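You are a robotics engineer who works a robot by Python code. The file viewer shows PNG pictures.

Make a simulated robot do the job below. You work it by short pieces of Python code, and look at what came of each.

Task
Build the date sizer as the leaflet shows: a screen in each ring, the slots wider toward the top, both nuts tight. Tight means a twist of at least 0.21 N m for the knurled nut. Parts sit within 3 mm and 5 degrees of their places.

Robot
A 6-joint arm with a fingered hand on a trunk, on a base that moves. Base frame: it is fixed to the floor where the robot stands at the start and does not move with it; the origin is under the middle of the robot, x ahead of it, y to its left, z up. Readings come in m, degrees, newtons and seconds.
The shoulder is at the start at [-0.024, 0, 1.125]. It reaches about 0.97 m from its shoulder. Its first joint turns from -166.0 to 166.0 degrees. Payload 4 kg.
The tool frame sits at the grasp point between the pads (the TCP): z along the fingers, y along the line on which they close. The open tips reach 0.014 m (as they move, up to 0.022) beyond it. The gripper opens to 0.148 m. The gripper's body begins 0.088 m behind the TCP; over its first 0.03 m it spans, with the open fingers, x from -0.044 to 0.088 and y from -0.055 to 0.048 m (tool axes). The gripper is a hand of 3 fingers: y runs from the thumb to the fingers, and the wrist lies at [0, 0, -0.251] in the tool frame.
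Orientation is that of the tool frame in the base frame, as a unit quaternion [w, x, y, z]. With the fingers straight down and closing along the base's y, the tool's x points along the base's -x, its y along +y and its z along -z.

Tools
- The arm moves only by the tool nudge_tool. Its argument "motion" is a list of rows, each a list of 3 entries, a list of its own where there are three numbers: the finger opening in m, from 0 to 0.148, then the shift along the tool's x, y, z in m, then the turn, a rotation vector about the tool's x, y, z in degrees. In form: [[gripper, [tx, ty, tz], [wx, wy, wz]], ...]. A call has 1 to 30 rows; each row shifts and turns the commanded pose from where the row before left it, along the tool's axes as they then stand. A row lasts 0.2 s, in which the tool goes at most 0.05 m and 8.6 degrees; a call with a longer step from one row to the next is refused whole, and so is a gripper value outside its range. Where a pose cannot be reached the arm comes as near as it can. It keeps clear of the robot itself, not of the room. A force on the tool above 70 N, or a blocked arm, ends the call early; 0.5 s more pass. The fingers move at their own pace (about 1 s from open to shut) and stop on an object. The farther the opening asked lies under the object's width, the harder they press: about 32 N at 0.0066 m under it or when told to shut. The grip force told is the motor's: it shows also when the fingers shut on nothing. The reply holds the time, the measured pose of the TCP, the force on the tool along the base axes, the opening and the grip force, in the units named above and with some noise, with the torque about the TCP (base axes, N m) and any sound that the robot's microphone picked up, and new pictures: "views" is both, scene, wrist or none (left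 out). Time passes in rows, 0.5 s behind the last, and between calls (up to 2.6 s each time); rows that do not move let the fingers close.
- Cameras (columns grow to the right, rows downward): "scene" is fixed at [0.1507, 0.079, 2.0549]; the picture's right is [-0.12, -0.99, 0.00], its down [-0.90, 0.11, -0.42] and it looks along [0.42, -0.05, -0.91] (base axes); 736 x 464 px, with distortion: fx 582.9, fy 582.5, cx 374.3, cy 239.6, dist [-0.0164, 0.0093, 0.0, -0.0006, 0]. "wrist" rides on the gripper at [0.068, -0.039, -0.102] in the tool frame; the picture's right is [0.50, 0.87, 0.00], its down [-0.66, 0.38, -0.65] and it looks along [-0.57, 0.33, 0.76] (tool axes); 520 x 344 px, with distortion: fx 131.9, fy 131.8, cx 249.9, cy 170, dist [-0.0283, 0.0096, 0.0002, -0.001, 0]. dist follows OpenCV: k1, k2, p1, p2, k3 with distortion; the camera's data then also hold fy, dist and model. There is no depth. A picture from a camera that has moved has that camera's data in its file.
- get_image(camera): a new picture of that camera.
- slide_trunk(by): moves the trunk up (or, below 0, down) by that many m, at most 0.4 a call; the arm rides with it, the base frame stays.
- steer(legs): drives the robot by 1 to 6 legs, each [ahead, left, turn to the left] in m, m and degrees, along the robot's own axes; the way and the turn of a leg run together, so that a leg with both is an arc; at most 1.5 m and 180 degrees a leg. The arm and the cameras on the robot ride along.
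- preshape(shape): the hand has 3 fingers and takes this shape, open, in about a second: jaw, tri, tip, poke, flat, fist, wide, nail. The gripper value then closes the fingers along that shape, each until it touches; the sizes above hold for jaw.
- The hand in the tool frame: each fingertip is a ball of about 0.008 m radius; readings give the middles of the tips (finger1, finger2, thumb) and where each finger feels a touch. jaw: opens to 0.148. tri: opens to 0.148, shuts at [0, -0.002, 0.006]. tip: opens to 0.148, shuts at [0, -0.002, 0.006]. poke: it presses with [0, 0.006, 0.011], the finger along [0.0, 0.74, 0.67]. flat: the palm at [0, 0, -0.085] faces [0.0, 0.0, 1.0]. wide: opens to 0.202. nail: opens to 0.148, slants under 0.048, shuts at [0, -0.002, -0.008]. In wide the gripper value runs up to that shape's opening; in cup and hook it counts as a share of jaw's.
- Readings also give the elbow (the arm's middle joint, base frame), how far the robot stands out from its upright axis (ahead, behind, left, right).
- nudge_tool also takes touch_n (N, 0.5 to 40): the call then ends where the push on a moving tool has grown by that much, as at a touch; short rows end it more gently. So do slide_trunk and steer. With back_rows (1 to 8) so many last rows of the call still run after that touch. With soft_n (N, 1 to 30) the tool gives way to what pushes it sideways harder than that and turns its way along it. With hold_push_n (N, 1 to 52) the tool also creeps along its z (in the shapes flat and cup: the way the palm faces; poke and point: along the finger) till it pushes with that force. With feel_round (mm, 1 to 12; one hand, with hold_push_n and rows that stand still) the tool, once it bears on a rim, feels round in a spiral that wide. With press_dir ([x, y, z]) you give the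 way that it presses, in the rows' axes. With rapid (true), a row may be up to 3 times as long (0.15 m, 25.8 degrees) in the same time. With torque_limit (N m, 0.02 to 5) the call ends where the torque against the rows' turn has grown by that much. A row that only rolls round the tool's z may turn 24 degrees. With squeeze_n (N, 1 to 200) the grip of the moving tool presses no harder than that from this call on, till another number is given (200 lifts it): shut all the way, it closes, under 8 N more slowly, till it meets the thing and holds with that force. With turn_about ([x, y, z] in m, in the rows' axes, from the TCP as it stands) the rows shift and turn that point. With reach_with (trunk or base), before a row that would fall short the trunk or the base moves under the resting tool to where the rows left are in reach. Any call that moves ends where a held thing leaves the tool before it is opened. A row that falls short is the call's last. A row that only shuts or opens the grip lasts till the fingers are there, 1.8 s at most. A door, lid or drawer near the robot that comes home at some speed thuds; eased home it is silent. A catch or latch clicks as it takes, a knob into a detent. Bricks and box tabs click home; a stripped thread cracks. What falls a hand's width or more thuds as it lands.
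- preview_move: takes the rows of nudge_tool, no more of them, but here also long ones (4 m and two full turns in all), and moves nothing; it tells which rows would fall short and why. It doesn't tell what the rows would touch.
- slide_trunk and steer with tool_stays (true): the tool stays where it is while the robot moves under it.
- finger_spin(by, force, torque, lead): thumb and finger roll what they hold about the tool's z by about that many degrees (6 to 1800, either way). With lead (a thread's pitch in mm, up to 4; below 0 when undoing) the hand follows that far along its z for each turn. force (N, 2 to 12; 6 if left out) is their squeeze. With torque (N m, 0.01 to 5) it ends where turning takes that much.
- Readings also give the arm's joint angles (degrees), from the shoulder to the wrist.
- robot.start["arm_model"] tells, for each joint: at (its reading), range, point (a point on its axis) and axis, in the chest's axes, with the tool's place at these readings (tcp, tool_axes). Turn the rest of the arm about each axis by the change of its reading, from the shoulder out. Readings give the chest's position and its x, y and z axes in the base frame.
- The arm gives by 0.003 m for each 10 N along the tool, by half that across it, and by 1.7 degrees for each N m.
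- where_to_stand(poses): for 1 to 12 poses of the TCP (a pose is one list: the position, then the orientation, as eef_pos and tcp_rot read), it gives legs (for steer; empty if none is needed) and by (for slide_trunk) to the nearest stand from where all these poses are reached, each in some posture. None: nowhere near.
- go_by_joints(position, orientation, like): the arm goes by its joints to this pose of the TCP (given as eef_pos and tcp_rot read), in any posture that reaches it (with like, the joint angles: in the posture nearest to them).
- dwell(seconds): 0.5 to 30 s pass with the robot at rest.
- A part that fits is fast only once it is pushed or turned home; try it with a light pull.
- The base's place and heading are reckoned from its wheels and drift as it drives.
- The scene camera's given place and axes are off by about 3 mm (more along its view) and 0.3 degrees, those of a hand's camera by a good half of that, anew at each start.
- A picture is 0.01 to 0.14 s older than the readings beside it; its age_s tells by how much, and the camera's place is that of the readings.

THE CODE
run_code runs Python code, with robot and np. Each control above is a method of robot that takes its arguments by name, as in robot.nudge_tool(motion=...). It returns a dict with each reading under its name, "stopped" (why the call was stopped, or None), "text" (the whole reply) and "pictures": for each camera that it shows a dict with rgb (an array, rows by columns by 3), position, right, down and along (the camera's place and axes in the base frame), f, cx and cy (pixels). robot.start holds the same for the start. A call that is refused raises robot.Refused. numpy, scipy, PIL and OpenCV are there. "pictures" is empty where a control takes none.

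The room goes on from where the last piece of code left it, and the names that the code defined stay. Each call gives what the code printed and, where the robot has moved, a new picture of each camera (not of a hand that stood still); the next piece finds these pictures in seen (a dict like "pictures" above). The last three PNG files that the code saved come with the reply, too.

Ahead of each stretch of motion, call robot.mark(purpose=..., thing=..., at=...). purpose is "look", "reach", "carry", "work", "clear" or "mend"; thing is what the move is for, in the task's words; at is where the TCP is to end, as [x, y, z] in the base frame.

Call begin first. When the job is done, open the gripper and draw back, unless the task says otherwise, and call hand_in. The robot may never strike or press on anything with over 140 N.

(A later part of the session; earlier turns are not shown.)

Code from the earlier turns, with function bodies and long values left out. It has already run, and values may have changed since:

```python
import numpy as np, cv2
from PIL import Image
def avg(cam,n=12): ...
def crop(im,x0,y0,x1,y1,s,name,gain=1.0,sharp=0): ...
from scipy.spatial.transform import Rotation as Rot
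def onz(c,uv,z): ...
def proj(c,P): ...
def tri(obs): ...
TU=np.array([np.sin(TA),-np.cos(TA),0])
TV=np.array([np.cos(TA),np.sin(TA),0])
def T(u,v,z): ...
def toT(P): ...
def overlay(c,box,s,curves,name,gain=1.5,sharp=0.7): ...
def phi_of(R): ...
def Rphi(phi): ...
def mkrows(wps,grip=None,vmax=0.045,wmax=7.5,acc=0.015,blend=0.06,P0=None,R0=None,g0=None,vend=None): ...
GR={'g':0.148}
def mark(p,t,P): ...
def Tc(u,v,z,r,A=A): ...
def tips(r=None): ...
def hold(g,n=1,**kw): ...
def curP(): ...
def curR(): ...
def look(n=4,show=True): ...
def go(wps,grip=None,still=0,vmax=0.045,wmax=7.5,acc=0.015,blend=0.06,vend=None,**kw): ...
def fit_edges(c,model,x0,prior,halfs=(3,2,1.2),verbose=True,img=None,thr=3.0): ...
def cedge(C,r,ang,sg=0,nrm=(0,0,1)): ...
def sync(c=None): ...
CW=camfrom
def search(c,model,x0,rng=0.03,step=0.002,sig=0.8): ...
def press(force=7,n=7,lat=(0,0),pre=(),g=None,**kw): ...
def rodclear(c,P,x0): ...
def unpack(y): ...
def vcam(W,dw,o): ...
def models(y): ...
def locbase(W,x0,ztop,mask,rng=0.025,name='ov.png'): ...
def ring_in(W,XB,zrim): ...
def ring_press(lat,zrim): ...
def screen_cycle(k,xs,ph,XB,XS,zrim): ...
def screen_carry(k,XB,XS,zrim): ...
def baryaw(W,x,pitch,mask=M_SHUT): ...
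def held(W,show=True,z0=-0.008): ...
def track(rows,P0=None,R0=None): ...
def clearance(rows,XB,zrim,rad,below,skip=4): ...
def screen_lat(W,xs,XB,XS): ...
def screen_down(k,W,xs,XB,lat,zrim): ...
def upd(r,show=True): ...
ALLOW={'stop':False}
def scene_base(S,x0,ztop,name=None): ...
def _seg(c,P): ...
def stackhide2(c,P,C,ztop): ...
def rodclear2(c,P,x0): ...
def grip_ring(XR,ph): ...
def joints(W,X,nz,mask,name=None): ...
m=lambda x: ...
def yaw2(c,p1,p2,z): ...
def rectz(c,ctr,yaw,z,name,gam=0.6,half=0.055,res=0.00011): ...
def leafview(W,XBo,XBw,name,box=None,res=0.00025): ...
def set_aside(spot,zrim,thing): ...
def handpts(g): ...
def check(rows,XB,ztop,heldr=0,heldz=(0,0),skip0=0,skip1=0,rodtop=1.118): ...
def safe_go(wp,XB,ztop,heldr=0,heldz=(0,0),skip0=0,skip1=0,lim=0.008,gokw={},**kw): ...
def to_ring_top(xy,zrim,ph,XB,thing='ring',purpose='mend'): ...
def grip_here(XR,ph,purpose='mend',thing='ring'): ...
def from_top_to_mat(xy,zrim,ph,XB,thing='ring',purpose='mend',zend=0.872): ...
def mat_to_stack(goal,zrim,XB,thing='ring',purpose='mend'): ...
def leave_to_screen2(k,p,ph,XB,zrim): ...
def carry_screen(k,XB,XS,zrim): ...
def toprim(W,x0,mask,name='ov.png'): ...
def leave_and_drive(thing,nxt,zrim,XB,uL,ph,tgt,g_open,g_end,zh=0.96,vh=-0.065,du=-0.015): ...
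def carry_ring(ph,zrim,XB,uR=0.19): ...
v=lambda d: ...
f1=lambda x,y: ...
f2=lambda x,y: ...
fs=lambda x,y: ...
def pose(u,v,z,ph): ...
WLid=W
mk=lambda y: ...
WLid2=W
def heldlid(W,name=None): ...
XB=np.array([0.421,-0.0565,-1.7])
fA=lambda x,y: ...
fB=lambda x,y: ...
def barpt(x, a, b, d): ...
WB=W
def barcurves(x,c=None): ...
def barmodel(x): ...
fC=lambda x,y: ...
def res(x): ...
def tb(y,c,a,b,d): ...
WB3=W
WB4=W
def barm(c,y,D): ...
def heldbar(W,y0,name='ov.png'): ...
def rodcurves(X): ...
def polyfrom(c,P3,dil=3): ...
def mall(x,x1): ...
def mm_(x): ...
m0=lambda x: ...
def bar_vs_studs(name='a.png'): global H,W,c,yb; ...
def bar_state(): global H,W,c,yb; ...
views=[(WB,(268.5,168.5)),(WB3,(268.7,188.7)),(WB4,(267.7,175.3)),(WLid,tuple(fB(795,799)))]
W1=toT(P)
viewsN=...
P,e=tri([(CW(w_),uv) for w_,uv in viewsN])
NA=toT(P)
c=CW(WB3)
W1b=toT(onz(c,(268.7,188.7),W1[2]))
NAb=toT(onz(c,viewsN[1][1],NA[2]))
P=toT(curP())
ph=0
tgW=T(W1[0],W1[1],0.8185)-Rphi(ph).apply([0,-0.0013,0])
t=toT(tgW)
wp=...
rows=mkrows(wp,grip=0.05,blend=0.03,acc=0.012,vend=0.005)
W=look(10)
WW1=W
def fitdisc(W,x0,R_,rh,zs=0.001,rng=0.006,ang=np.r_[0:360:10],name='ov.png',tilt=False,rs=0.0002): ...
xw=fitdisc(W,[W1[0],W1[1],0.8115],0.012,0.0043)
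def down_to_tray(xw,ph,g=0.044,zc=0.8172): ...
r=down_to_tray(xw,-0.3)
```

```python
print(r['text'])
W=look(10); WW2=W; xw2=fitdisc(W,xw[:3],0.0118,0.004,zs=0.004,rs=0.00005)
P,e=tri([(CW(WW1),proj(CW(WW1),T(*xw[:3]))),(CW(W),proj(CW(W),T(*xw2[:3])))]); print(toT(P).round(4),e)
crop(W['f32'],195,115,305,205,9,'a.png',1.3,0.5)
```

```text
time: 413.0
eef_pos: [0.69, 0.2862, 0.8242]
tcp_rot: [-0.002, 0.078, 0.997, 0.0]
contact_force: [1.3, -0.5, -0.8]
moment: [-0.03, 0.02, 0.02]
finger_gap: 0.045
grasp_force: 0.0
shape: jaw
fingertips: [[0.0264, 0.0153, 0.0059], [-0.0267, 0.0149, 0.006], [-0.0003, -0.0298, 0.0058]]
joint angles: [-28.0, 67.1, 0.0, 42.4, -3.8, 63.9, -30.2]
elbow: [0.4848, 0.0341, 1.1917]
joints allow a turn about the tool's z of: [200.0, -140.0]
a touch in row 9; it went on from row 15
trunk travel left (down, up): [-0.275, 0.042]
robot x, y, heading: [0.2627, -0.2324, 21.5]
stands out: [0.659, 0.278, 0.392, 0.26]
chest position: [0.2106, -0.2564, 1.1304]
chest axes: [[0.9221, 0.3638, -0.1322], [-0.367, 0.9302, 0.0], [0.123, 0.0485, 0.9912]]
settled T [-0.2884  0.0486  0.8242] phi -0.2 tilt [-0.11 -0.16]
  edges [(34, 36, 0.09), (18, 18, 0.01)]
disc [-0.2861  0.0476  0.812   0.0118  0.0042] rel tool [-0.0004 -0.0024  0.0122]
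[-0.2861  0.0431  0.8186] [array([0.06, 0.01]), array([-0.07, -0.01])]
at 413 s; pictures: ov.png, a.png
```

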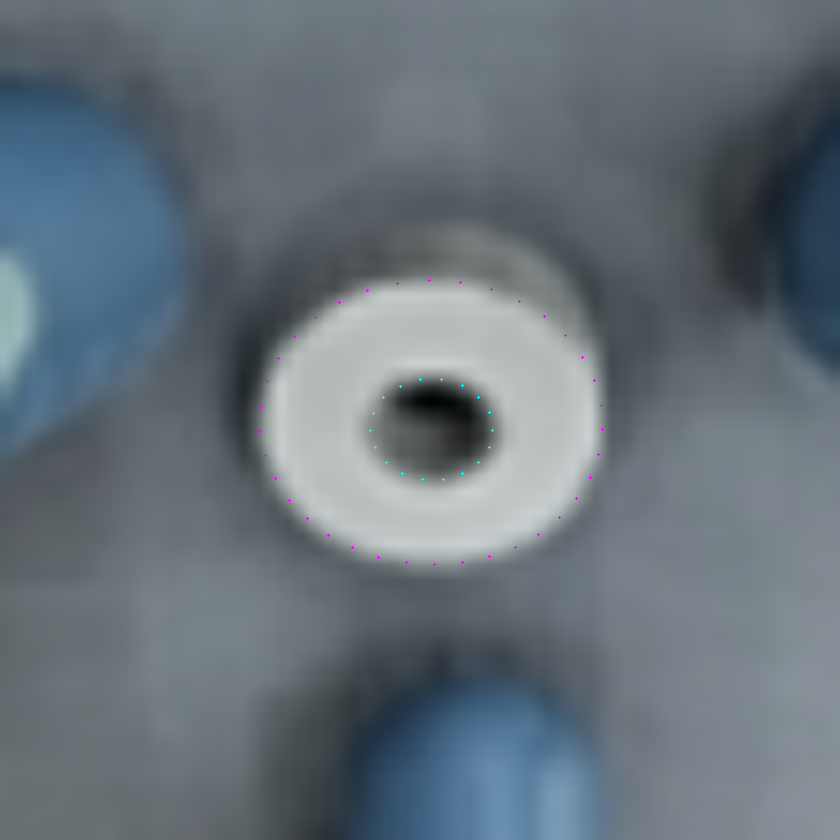

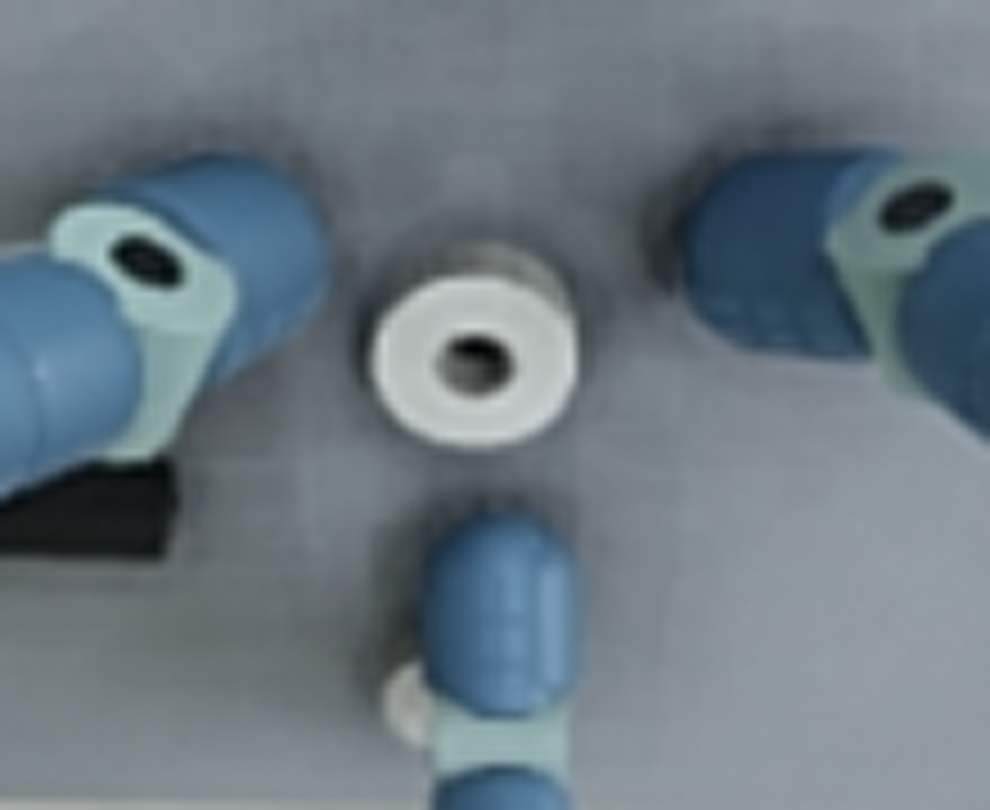

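```python
r=press(2.5,5,(0.0008,-0.0003),pre=(0.002,),g=0.044)
```

```text
t 414.4 stop None | T [-0.2886  0.0477  0.8236] phi -0.3 tilt [-0.1   0.05] F [-0.4, 0.3, 3.0] M [0.03, 0.03, -0.04] gap 0.0442 grip 0.0
    mean force [-0.16, 0.26, 3.53]
    touch [[0.0253, 0.014, 0.0147], [-0.0264, 0.013, 0.0152], None]
   F uv [-0.3  -0.05  3.53] M uv [-0.02  0.04]
at 414 s; pictures: scene, wrist
```

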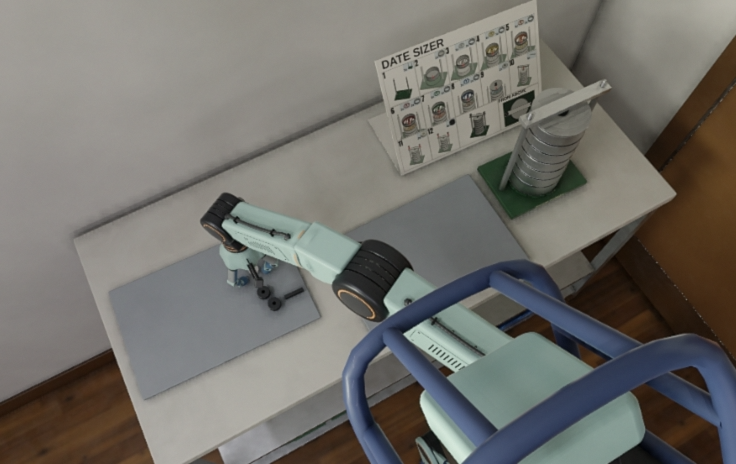

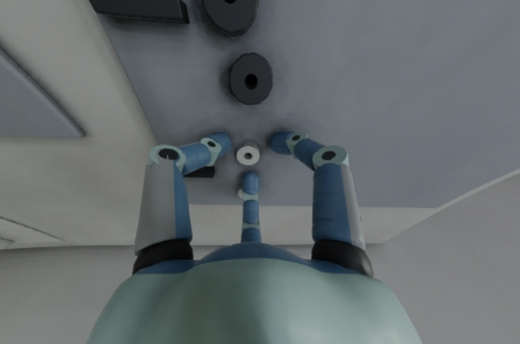

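```python
W=look(10); xw=fitdisc(W,[xw2[0],xw2[1]-0.003,0.8166],0.0113,0.004,zs=0.0003,rs=0.001,rng=0.003,name=None)
sync(); P=toT(curP()); tgp=toT(T(xw[0],xw[1],0)-curR().apply([0,-0.0008,0])); d=np.array([tgp[0]-P[0],tgp[1]-P[1]]); print(d)
R=curR(); v=lambda q:[float(a) for a in R.inv().apply(q)]
mark('reach','washer',T(tgp[0],tgp[1],P[2]+0.0005))
r=upd(robot.nudge_tool(motion=[[0.044,v([0,0,0.0016]),[0,0,0]],[0.044,v(d[0]*TU+d[1]*TV),[0,0,0]],[0.044,[0,0,0],[0,0,0]]]))
r=hold(0.0,2,squeeze_n=6); print(tips()[0].round(4),np.round(tips()[1],4).tolist())
W=look(10); crop(W['f32'],205,120,295,200,10,'a.png',1.3,0.5)
```

```text
settled T [-0.2886  0.0477  0.8236] phi -0.4 tilt [-0.2  -0.05]
  edges [(34, 36, 0.08), (18, 18, 0.01)]
disc [-0.2868  0.0438  0.8166  0.0113  0.004 ] rel tool [ 0.0024 -0.0035  0.007 ]
[ 0.00111611 -0.00346669]
t 415.5 stop None | T [-0.2858  0.0463  0.8228] phi -0.3 tilt [0. 0.] F [-0.2, -0.2, 0.9] M [0.02, -0.01, 0.0] gap 0.0442 grip 0.0
t 417.2 stop None | T [-0.2858  0.0463  0.8229] phi -0.3 tilt [-0.05 -0.1 ] F [0.4, 0.0, 0.2] M [0.0, 0.0, 0.01] gap 0.02 grip 5.7
    mean force [-0.08, -0.14, 0.22]
    touch [[0.0083, 0.0039, 0.0082], [-0.0112, 0.0046, 0.0067], [0.0001, -0.0129, 0.0077]]
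[-0.0006 -0.0019  0.0164] [[0.0132, 0.0069, 0.0058], [-0.0137, 0.0078, 0.0057], [-0.0001, -0.0183, 0.0047]]
settled T [-0.2858  0.0463  0.8229] phi -0.2 tilt [-0.13 -0.16]
at 417 s; pictures: scene, wrist, a.png
```

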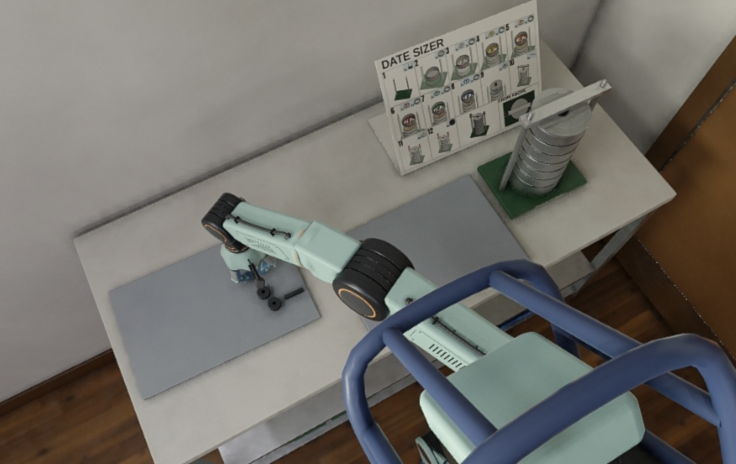

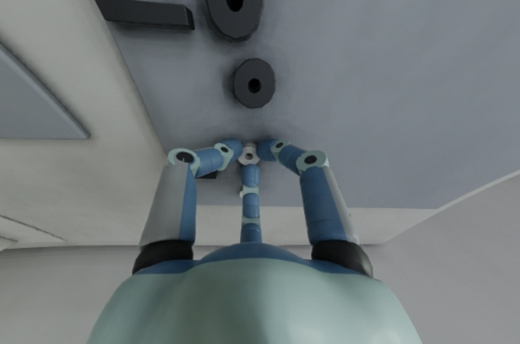

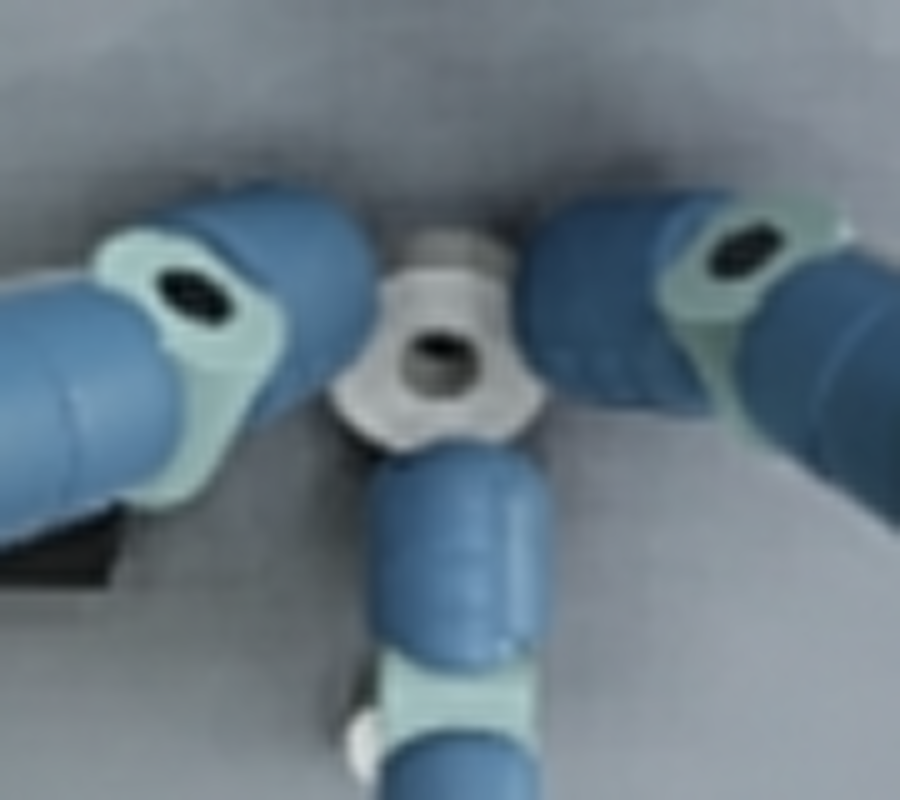

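```python
WW3=W
def heldwasher(W,y0=None,name='a.png',Rw=0.0113,rh=0.0041):
    c=CW(W); tp,_=tips(W['st']); y0=np.array([tp[0],tp[1],0.007,0,0]) if y0 is None else y0
    def m(y):
        C=c['P']+c['R'].apply(y[:3]); nrm=(c['R']*Rot.from_rotvec([y[3],y[4],0],degrees=True)).apply([0,0,-1]); ph=phi_of(c['R'])
        return [cedge(C,rh,np.r_[0:360:15],0,nrm),cedge(C,Rw,ph+np.r_[255:290:5],0,nrm),cedge(C,Rw,ph+np.r_[10:55:5],0,nrm),cedge(C,Rw,ph+np.r_[128:172:5],0,nrm),cedge(C-0.008*nrm,Rw,ph+np.r_[255:290:5],0,nrm)]
    y,E=fit_edges(c,m,y0,lambda y:[(y[2]-y0[2])/0.0007]*2+[y[3]/2,y[4]/2]*2,halfs=(2,1.2,0.8)); print('washer in tool',y.round(4))
    if name: overlay(c,(225,130,275,180),16,[q[0] for q in m(y)],name,1.4,0.4)
    return y
yw0=heldwasher(WW3,name=None)
P=toT(curP()); mark('carry','washer',T(0.3305,-0.0535,1.112))
r=go([(T(P[0],P[1],P[2]+0.02),None)],grip=0.0,vmax=0.008,acc=0.004,vend=0.006,still=1); print(np.round(tips()[1],4).tolist())
W=look(10); yw=heldwasher(W,yw0); WW4=W
```

```text
edges [(24, 24, 0.1), (7, 7, 0.09), (9, 9, 0.1), (9, 9, 0.08), (7, 7, 0.17)]
washer in tool [ 0.0014 -0.0021  0.0083 -0.5521 -2.244 ]
t 418.5 stop None | T [-0.2867  0.0433  0.8426] phi -0.3 tilt [-0.05 -0.1 ] F [-0.5, -0.5, 0.2] M [-0.03, 0.02, -0.03] gap 0.0194 grip 6.0
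    touch [[0.0088, 0.0029, 0.0082], [-0.01, 0.0048, 0.0083], [-0.0001, -0.0131, 0.0082]]
[[0.0132, 0.0069, 0.0058], [-0.0137, 0.0078, 0.0057], [-0.0001, -0.0183, 0.0047]]
settled T [-0.2867  0.0433  0.8426] phi -0.2 tilt [-0.01 -0.18]
  edges [(23, 24, 0.1), (6, 7, 0.07), (8, 9, 0.05), (9, 9, 0.1), (7, 7, 0.11)]
washer in tool [ 0.0019 -0.0023  0.0085 -2.1702 -1.8946]
at 419 s; pictures: scene, wrist, a.png
```

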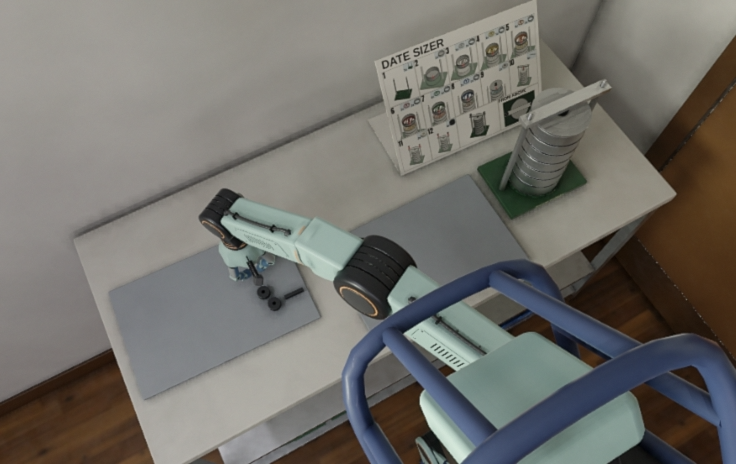

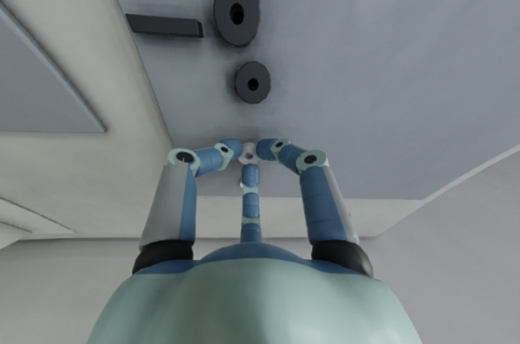

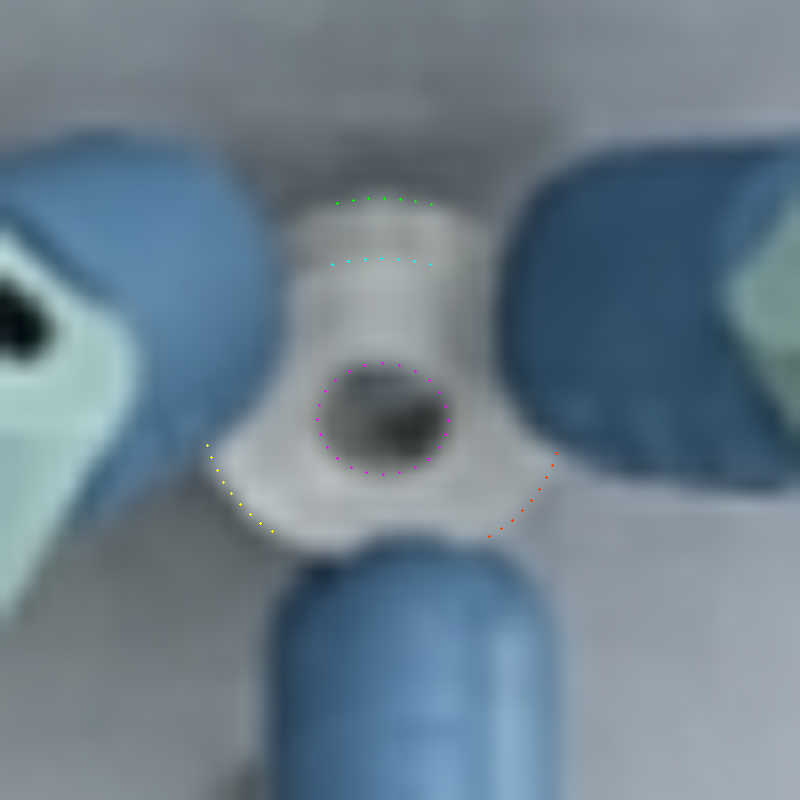

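```python
sync(); P=toT(curP()); ph=-2; relW=np.array([0.0012,-0.002,0]); q=Rphi(ph).apply(relW); SL=np.array([0.3305,-0.0535]); tg=SL-[q@TU,q@TV]
wp=[(T(P[0]+0.004,P[1]-0.002,0.885),None),(T(0.22,-0.05,1.166),ph),(T(tg[0],tg[1],1.166),ph),(T(tg[0],tg[1],1.155),ph)]
r=safe_go(wp,XB,1.097,heldr=0.012,heldz=(0.008,0.017),grip=0.0,blend=0.04,acc=0.01,vmax=0.042,vend=0.004,lim=0.012); print(r['joint angles'],np.round(tips()[1],4).tolist())
W=look(10); WW5=W; yw=heldwasher(W,yw0); c=CW(W)
def studcurves(s): return [Tc(s[0],s[1],1.114,0.003,np.r_[0:360:20]),Tc(s[0],s[1],1.097,0.0046,np.r_[0:360:20])]
overlay(c,(215,105,285,175),13,studcurves(SL),'ov.png',1.4,0.4)
```

```text
rows 22 clearance {'rod': 0.0201, 'stack': 0.0445}
t 420.2 stop stopped in row 7: the held thing left the tool; the commanded pose is now the measured one | T [-0.1986  0.029   0.9325] phi -0.6 tilt [-0.05  0.15] F [0.1, 1.1, 0.3] M [-0.02, 0.0, -0.02] gap 0.0039 grip 0.1
    heard thud
    stopped in row 7 the held thing left the tool; the commanded pose is now the measured one
Traceback (most recent call last):
  File "code149", line 4, in <module>
    r=safe_go(wp,XB,1.097,heldr=0.012,heldz=(0.008,0.017),grip=0.0,blend=0.04,acc=0.01,vmax=0.042,vend=0.004,lim=0.012); print(r['joint angles'],np.round(tips()[1],4).tolist())
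  File "code79", line 25, in safe_go
    return go(wp,**kw,**gokw)
  File "code19", line 20, in go
    r=upd(robot.nudge_tool(motion=part,**kw)); GR['g']=part[-1][0]
  File "code70", line 5, in upd
    if r.get('stopped') and not ALLOW['stop']: raise RuntimeError('stopped: '+str(r['stopped']))
                                               ^^^^^^^^^^^^^^^^^^^^^^^^^^^^^^^^^^^^^^^^^^^^^^^^^
RuntimeError: stopped: stopped in row 7: the held thing left the tool; the commanded pose is now the measured one
at 420 s; pictures: scene, wrist
```

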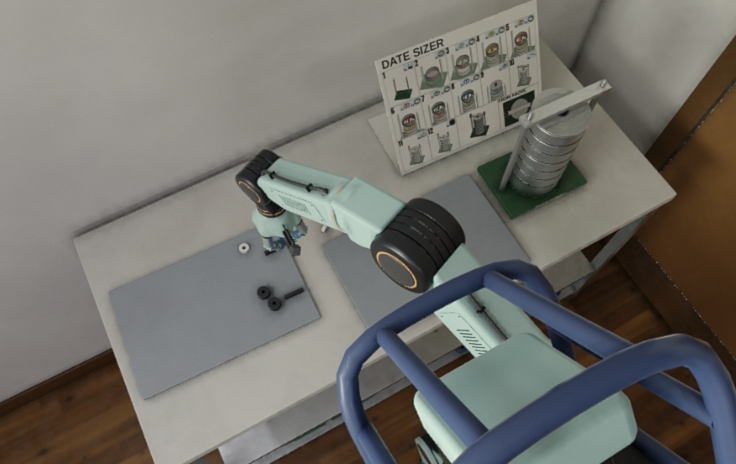

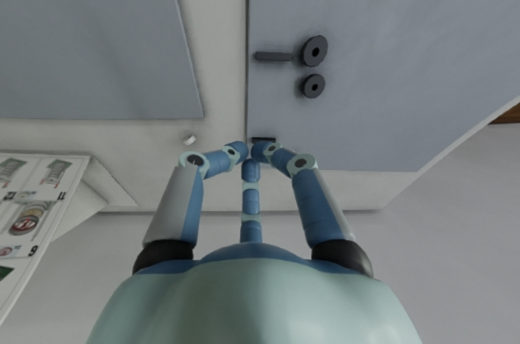

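```python
W=look(12); WD=W; S=avg('scene',12)
crop(W['f32'],160,110,230,170,14,'a.png',1.3,0.5); crop(S['f32'],300,205,360,255,16,'b.png',1.2,0.5)
Image.fromarray(W['rgb']).save('c.png')
```

```text
settled T [-0.1986  0.029   0.9325] phi -0.6 tilt [-0.2   0.26]
at 421 s; pictures: a.png, b.png, c.png
```

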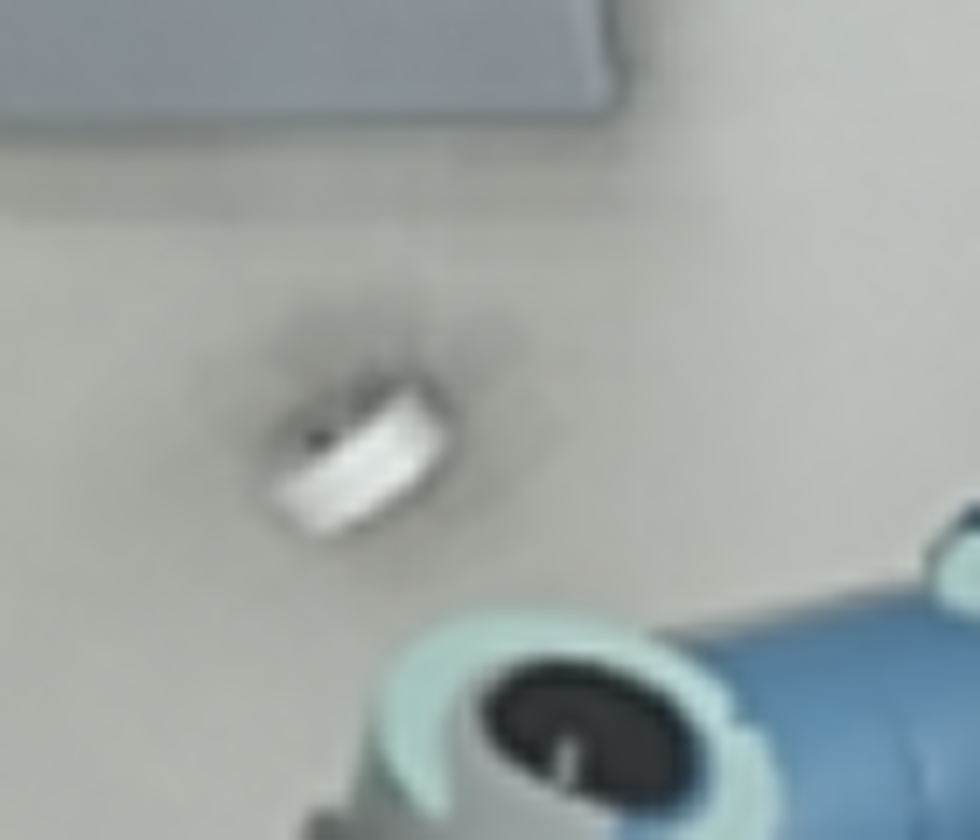

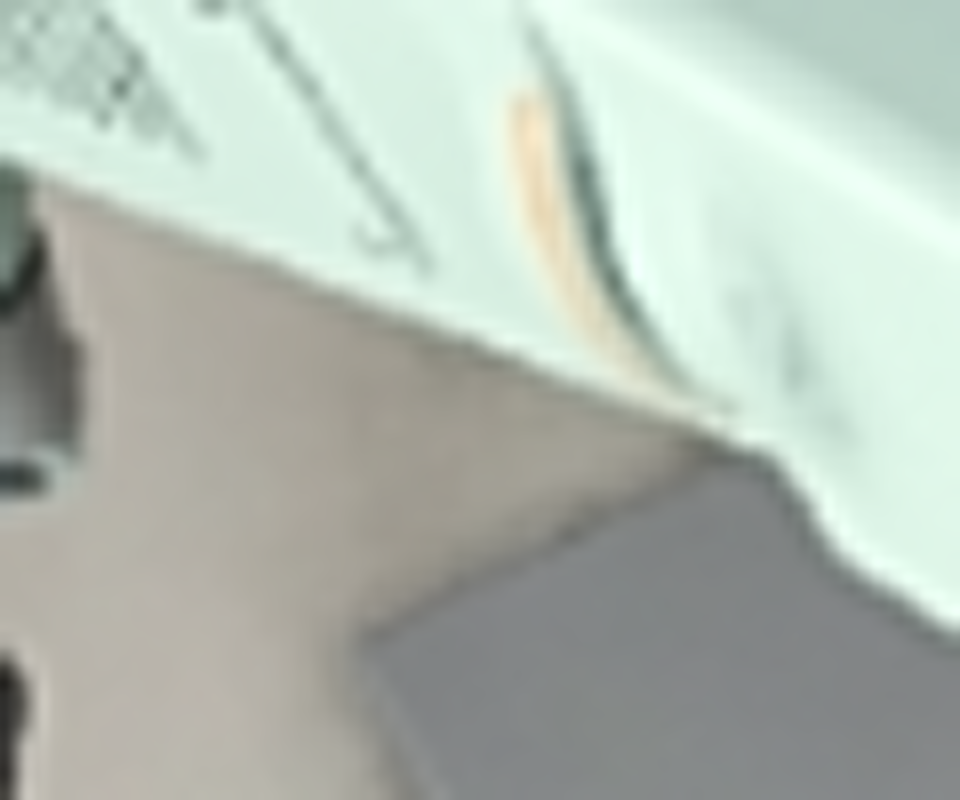

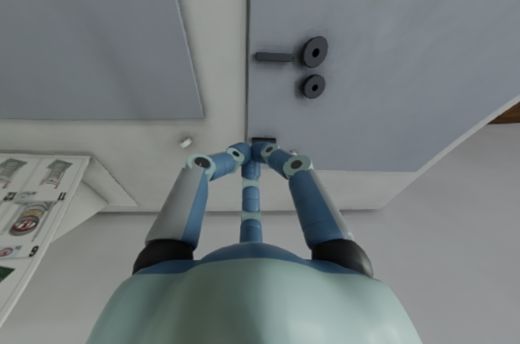

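```python
W=look(12); c=CW(W); print(np.abs(W['f32'][130:155,172:200]-WD['f32'][130:155,172:200]).mean())
fD=lambda x,y:np.array([160+x/14-0.5,110+y/14-0.5])
def wash_on_edge(x):
    a=np.radians(x[2]); n=np.cos(a)*TU+np.sin(a)*TV; t=-np.sin(a)*TU+np.cos(a)*TV; C=T(x[0],x[1],0.8005+0.0113); an=np.radians(np.r_[0:360:15])[:,None]
    return [C+s_*0.004*n+0.0113*(np.cos(an)*t+np.sin(an)*np.array([0,0,1])) for s_ in (1,-1)]+[C-0.004*n+0.004*(np.cos(an)*t+np.sin(an)*np.array([0,0,1]))]
print(toT(onz(c,fD(355,455),0.812)).round(4),toT(onz(c,fD(290,510),0.815)).round(4),toT(onz(c,fD(430,410),0.815)).round(4),'mat corner',toT(onz(c,fD(615,110),0.803)).round(4))
p1=toT(onz(c,fD(290,510),0.815)); p2=toT(onz(c,fD(430,410),0.815)); an=np.degrees(np.arctan2(*(p1-p2)[1::-1]))+90; x=np.r_[toT(onz(c,fD(352,452),0.812))[:2],an]; print(x)
overlay(c,(170,125,205,160),24,wash_on_edge(x),'a.png',1.3,0.4); XE=x
```

```text
settled T [-0.1986  0.029   0.9325] phi -0.6 tilt [-0.2   0.26]
1.8963492
[-0.0772  0.0716  0.812 ] [-0.0673  0.0782  0.815 ] [-0.0908  0.0636  0.815 ] mat corner [-0.12    0.0296  0.803 ]
[ -0.07697746   0.07118165 121.76731091]
at 421 s; pictures: a.png
```

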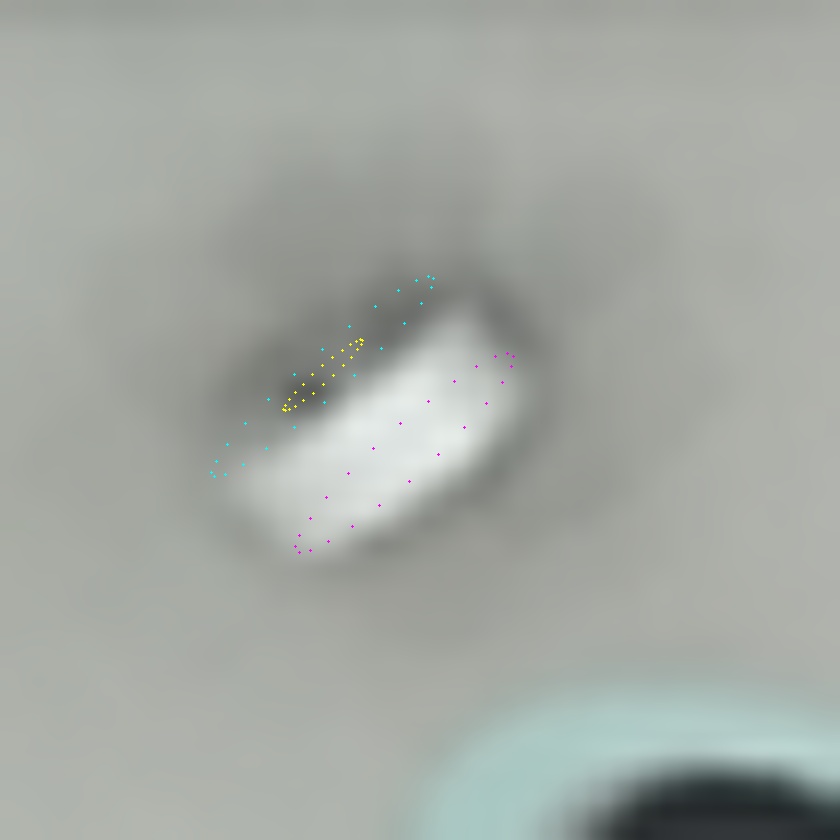

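```python
a=np.radians(XE[2]); n=np.array([np.cos(a),np.sin(a)]); ph=XE[2]+180-330; st=XE[:2]+0.013*n
mark('mend','washer',T(st[0],st[1],0.825))
r=upd(robot.preshape(shape='nail')); GR['g']=0.148; print(np.round(r['fingertips'],4).tolist())
r=go([(T(st[0]-0.01,st[1],0.895),ph,0.07),(T(st[0],st[1],0.862),ph,0.052)],grip=0.148,vmax=0.03,acc=0.01,blend=0.03,vend=0.005); print(np.round(r['fingertips'],4).tolist())
W=look(10); WD2=W; c=CW(W); overlay(c,(190,100,310,200),8,wash_on_edge(XE),'a.png',1.2,0.4)
```

```text
t 421.7 stop None | T [-0.1973  0.0281  0.9313] phi -0.6 tilt [-0.16  0.2 ] F [0.6, 0.3, -0.3] M [0.0, -0.01, 0.0] gap 0.1393 grip 0.1
[[0.0685, 0.0393, 0.0065], [-0.0685, 0.0399, 0.0065], [0.0001, -0.0771, 0.0081]]
t 423.9 stop None | T [-0.0852  0.0827  0.8623] phi -28.1 tilt [ 0.03 -0.32] F [0.0, -0.1, -0.7] M [0.0, 0.02, 0.02] gap 0.0565 grip 2.5
[[0.029, 0.0164, -0.005], [-0.0304, 0.0169, -0.0056], [0.0, -0.0354, -0.0039]]
settled T [-0.0852  0.0827  0.8623] phi -28.2 tilt [-0.08 -0.34]
at 424 s; pictures: scene, wrist, a.png
```

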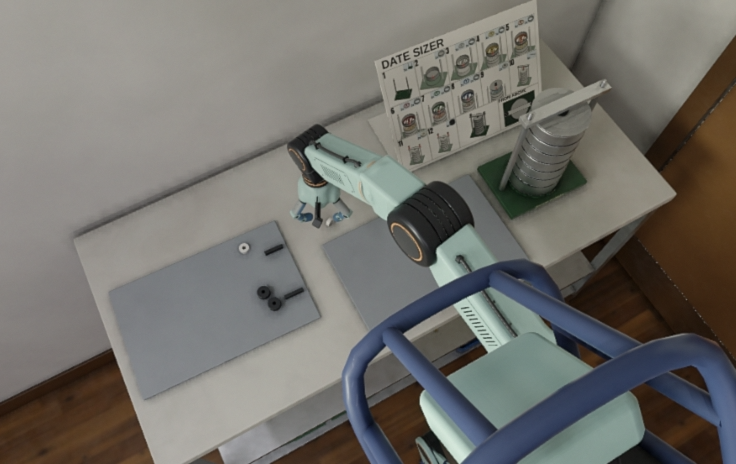

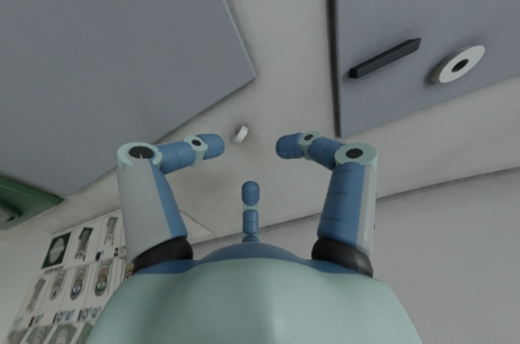

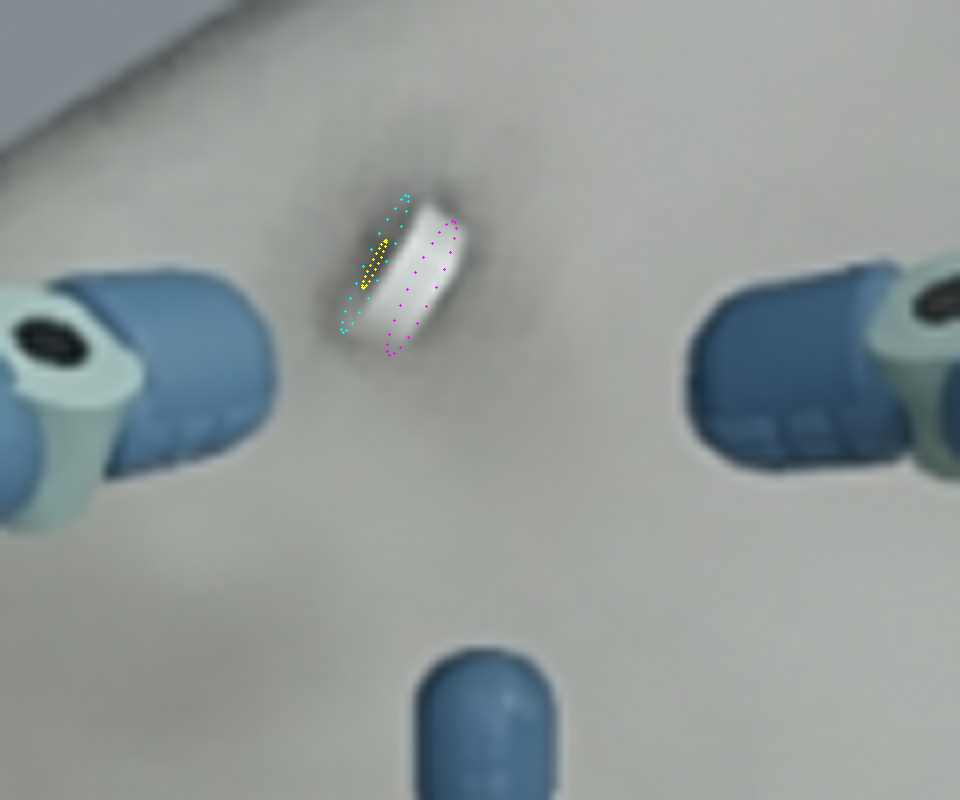

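```python
r=upd(robot.dwell(seconds=0.5)); ft=np.array(r['fingertips']); print(ft.round(4).tolist())
XE[:2]+=0.001*n; rt=-ft[2,1]; zt=0.8195+ft[2,2]; ph=phi_of(curR())
p0=XE[:2]+(rt-0.008-0.004-0.006)*n; p1=p0+0.020*n; print(p0,p1,zt)
mark('mend','washer',T(p1[0],p1[1],zt))
r=go([(T(p0[0],p0[1],zt+0.022),None),(T(p0[0],p0[1],zt),None)],grip=0.052,vmax=0.015,acc=0.007,blend=0.01,vend=0.003)
assert not r.get('touch'); print('err',(toT(r['eef_pos'])-[*p0,zt]).round(4))
r=go([(T(p1[0],p1[1],zt),None)],grip=0.052,vmax=0.003,acc=0.003,vend=0.003)
W=look(10); WD3=W; crop(W['f32'],180,110,310,215,8,'a.png',1.2,0.4)
```

```text
t 424.5 stop None | T [-0.0854  0.0825  0.8623] phi -28.1 tilt [ 0.03 -0.32] F [-0.5, -0.2, -0.2] M [0.01, -0.01, 0.01] gap 0.052 grip 0.1
    mean force [-0.05, 0.01, -0.32]
[[0.0292, 0.0167, -0.0064], [-0.0296, 0.0171, -0.0066], [-0.0005, -0.0338, -0.0056]]
[-0.08582217  0.08546489] [-0.09635158  0.10246876] 0.8139
t 425.8 stop None | T [-0.0855  0.0849  0.8133] phi -28.1 tilt [ 0.03 -0.32] F [0.4, -0.5, -1.1] M [0.0, 0.0, 0.01] gap 0.052 grip 0.1
err [ 0.0003 -0.0006 -0.0006]
t 427.5 stop None | T [-0.0955  0.1022  0.8144] phi -28.1 tilt [ 0.03 -0.32] F [-0.1, 0.6, -0.6] M [0.01, 0.04, 0.03] gap 0.052 grip 0.1
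settled T [-0.0955  0.1022  0.8144] phi -28.2 tilt [-0.03 -0.35]
at 428 s; pictures: scene, wrist, a.png
```

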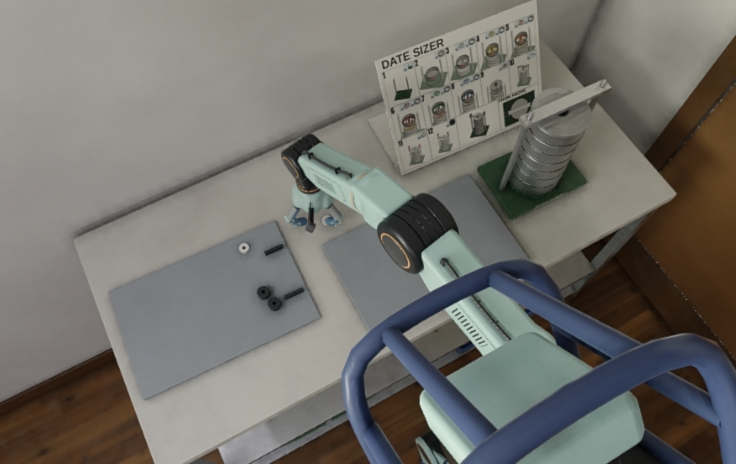

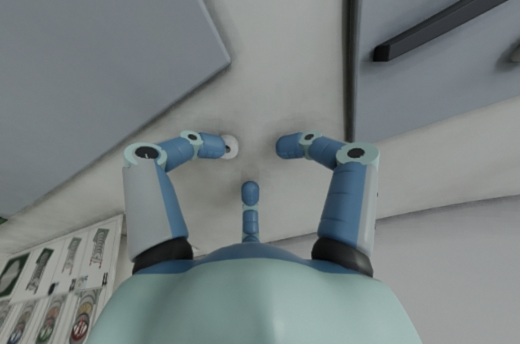

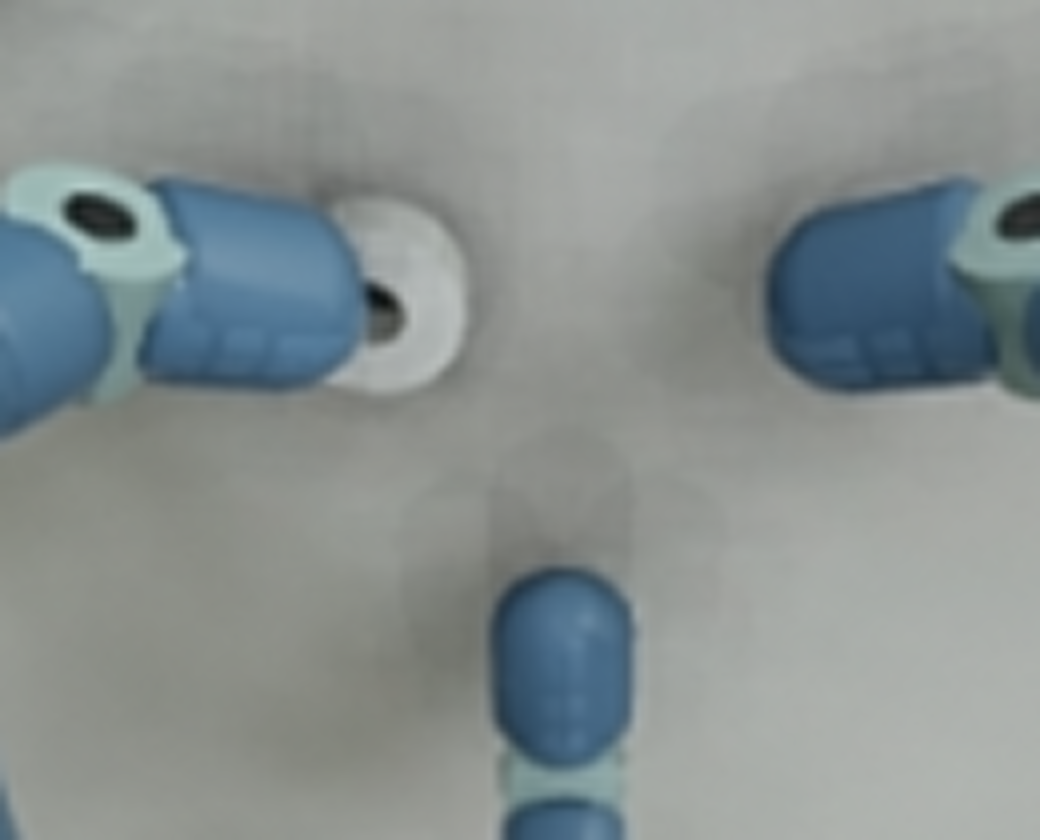

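```python
c=CW(W); p=toT(onz(c,np.array([180+378/8-0.5,110+313/8-0.5]),0.8088)); print(p)
x,E=fit_edges(c,lambda x:[cedge(T(x[0],x[1],0.8088),x[2],np.r_[30:200:8])],np.r_[p[:2],0.0113],lambda x:[(x[2]-0.0113)/0.0001]*3+[(x[0]-p[0])/0.001,(x[1]-p[1])/0.001],halfs=(1.5,1)); print(x.round(4))
tg=toT(T(x[0],x[1],0)-curR().apply([0.0008,-0.0005,0])); P=toT(curP())
mark('mend','washer',T(tg[0],tg[1],0.804))
r=go([(T(tg[0],tg[1],P[2]+0.001),None,0.046),(T(tg[0],tg[1],0.8085),None,0.037)],grip=0.052,vmax=0.007,acc=0.005,blend=0.003,vend=0.003,still=1); print(np.round(r['fingertips'],4).tolist())
W=look(10); xw=fitdisc(W,[x[0],x[1],0.8088],0.0113,0.004,zs=0.002,rs=0.0001,rng=0.003,ang=np.r_[0:360:10])
```

```text
[-0.08273306  0.08069412  0.8088    ]
  edges [(18, 22, 0.1)]
[-0.0818  0.0803  0.0113]
t 429.4 stop None | T [-0.0835  0.082   0.8094] phi -28.1 tilt [ 0.03 -0.32] F [-0.9, 0.4, -0.1] M [0.01, -0.01, 0.0] gap 0.0369 grip 0.1
[[0.0229, 0.0126, -0.008], [-0.0217, 0.0129, -0.0078], [0.0006, -0.0271, -0.0082]]
settled T [-0.0835  0.082   0.8094] phi -28.2 tilt [ 0.01 -0.45]
  edges [(35, 36, 0.09), (18, 18, 0.05)]
disc [-0.0828  0.08    0.8087  0.0113  0.0041] rel tool [ 0.0005 -0.002   0.0007]
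at 429 s; pictures: scene, wrist, ov.png
```

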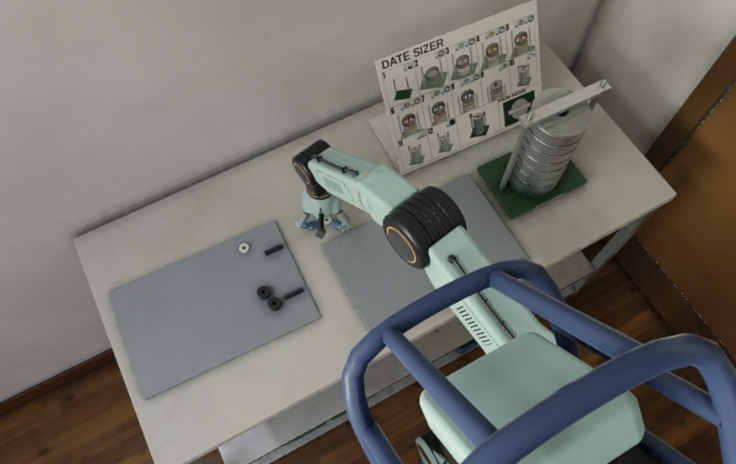

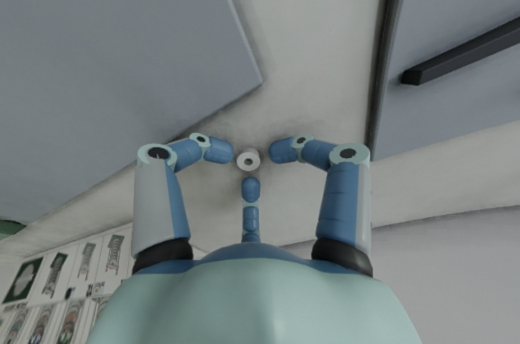

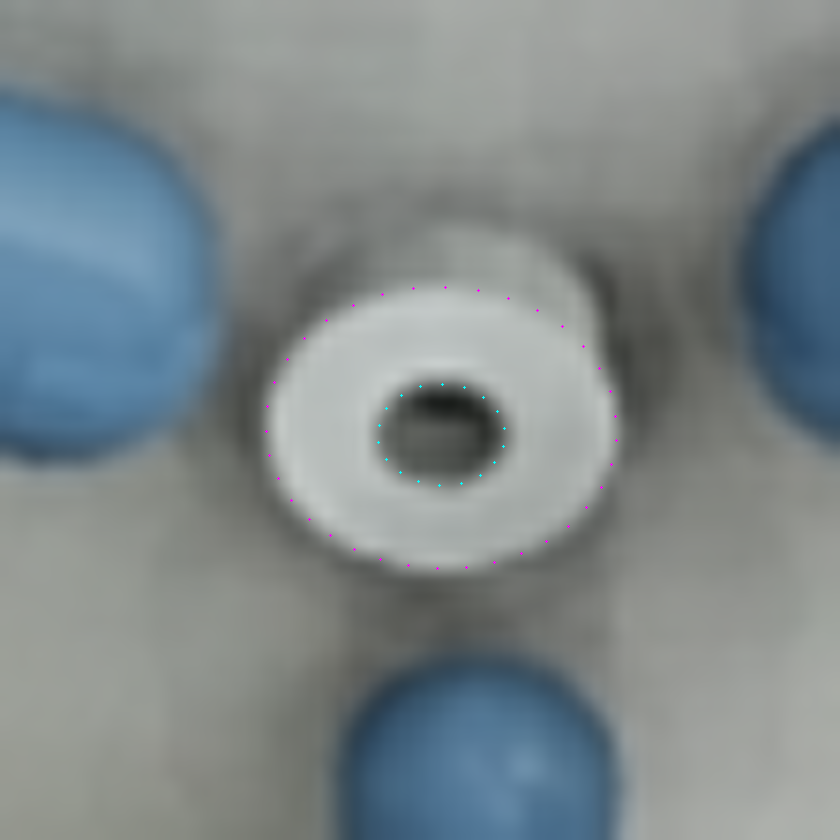

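```python
r=press(3,6,(0.0003,-0.0005),pre=(0.002,),g=0.037); print(np.round(r['fingertips'],4).tolist())
assert r['contact_force'][2]>1.0
r=upd(robot.nudge_tool(motion=[[0.0,[0,0,0],[0,0,0]]]*2,squeeze_n=5,hold_push_n=3)); GR['g']=0.0; print(np.round(r['fingertips'],4).tolist())
W=look(10); WD4=W; crop(W['f32'],205,120,295,210,10,'a.png',1.3,0.5)
```

```text
t 431.0 stop None | T [-0.0827  0.0821  0.8004] phi -28.1 tilt [ 0.1  -0.23] F [-0.3, 0.3, 2.9] M [-0.01, -0.07, -0.01] gap 0.0374 grip 0.1
    mean force [0.23, -0.12, 0.05]
    touch [[0.0174, 0.0145, 0.0004], [-0.0185, 0.0125, -0.0004], None]
   F uv [0.2  0.17 0.05] M uv [ 0.06 -0.03]
[[0.0229, 0.0126, -0.008], [-0.0236, 0.0125, -0.0084], [-0.0006, -0.0257, -0.0084]]
t 431.9 stop None | T [-0.0826  0.0818  0.8001] phi -28.1 tilt [ 0.03 -0.32] F [0.1, -0.4, 3.4] M [-0.02, 0.01, 0.02] gap 0.0212 grip 0.8
    mean force [-0.28, -0.07, 2.19]
    touch [[0.0121, 0.0078, -0.0052], [-0.0116, 0.0078, -0.0055], [0.0004, -0.015, -0.005]]
[[0.0149, 0.0092, -0.0079], [-0.0149, 0.0091, -0.0082], [-0.0001, -0.0181, -0.0076]]
settled T [-0.0826  0.0818  0.8001] phi -28.2 tilt [ 0.01 -0.29]
at 432 s; pictures: scene, wrist, a.png
```

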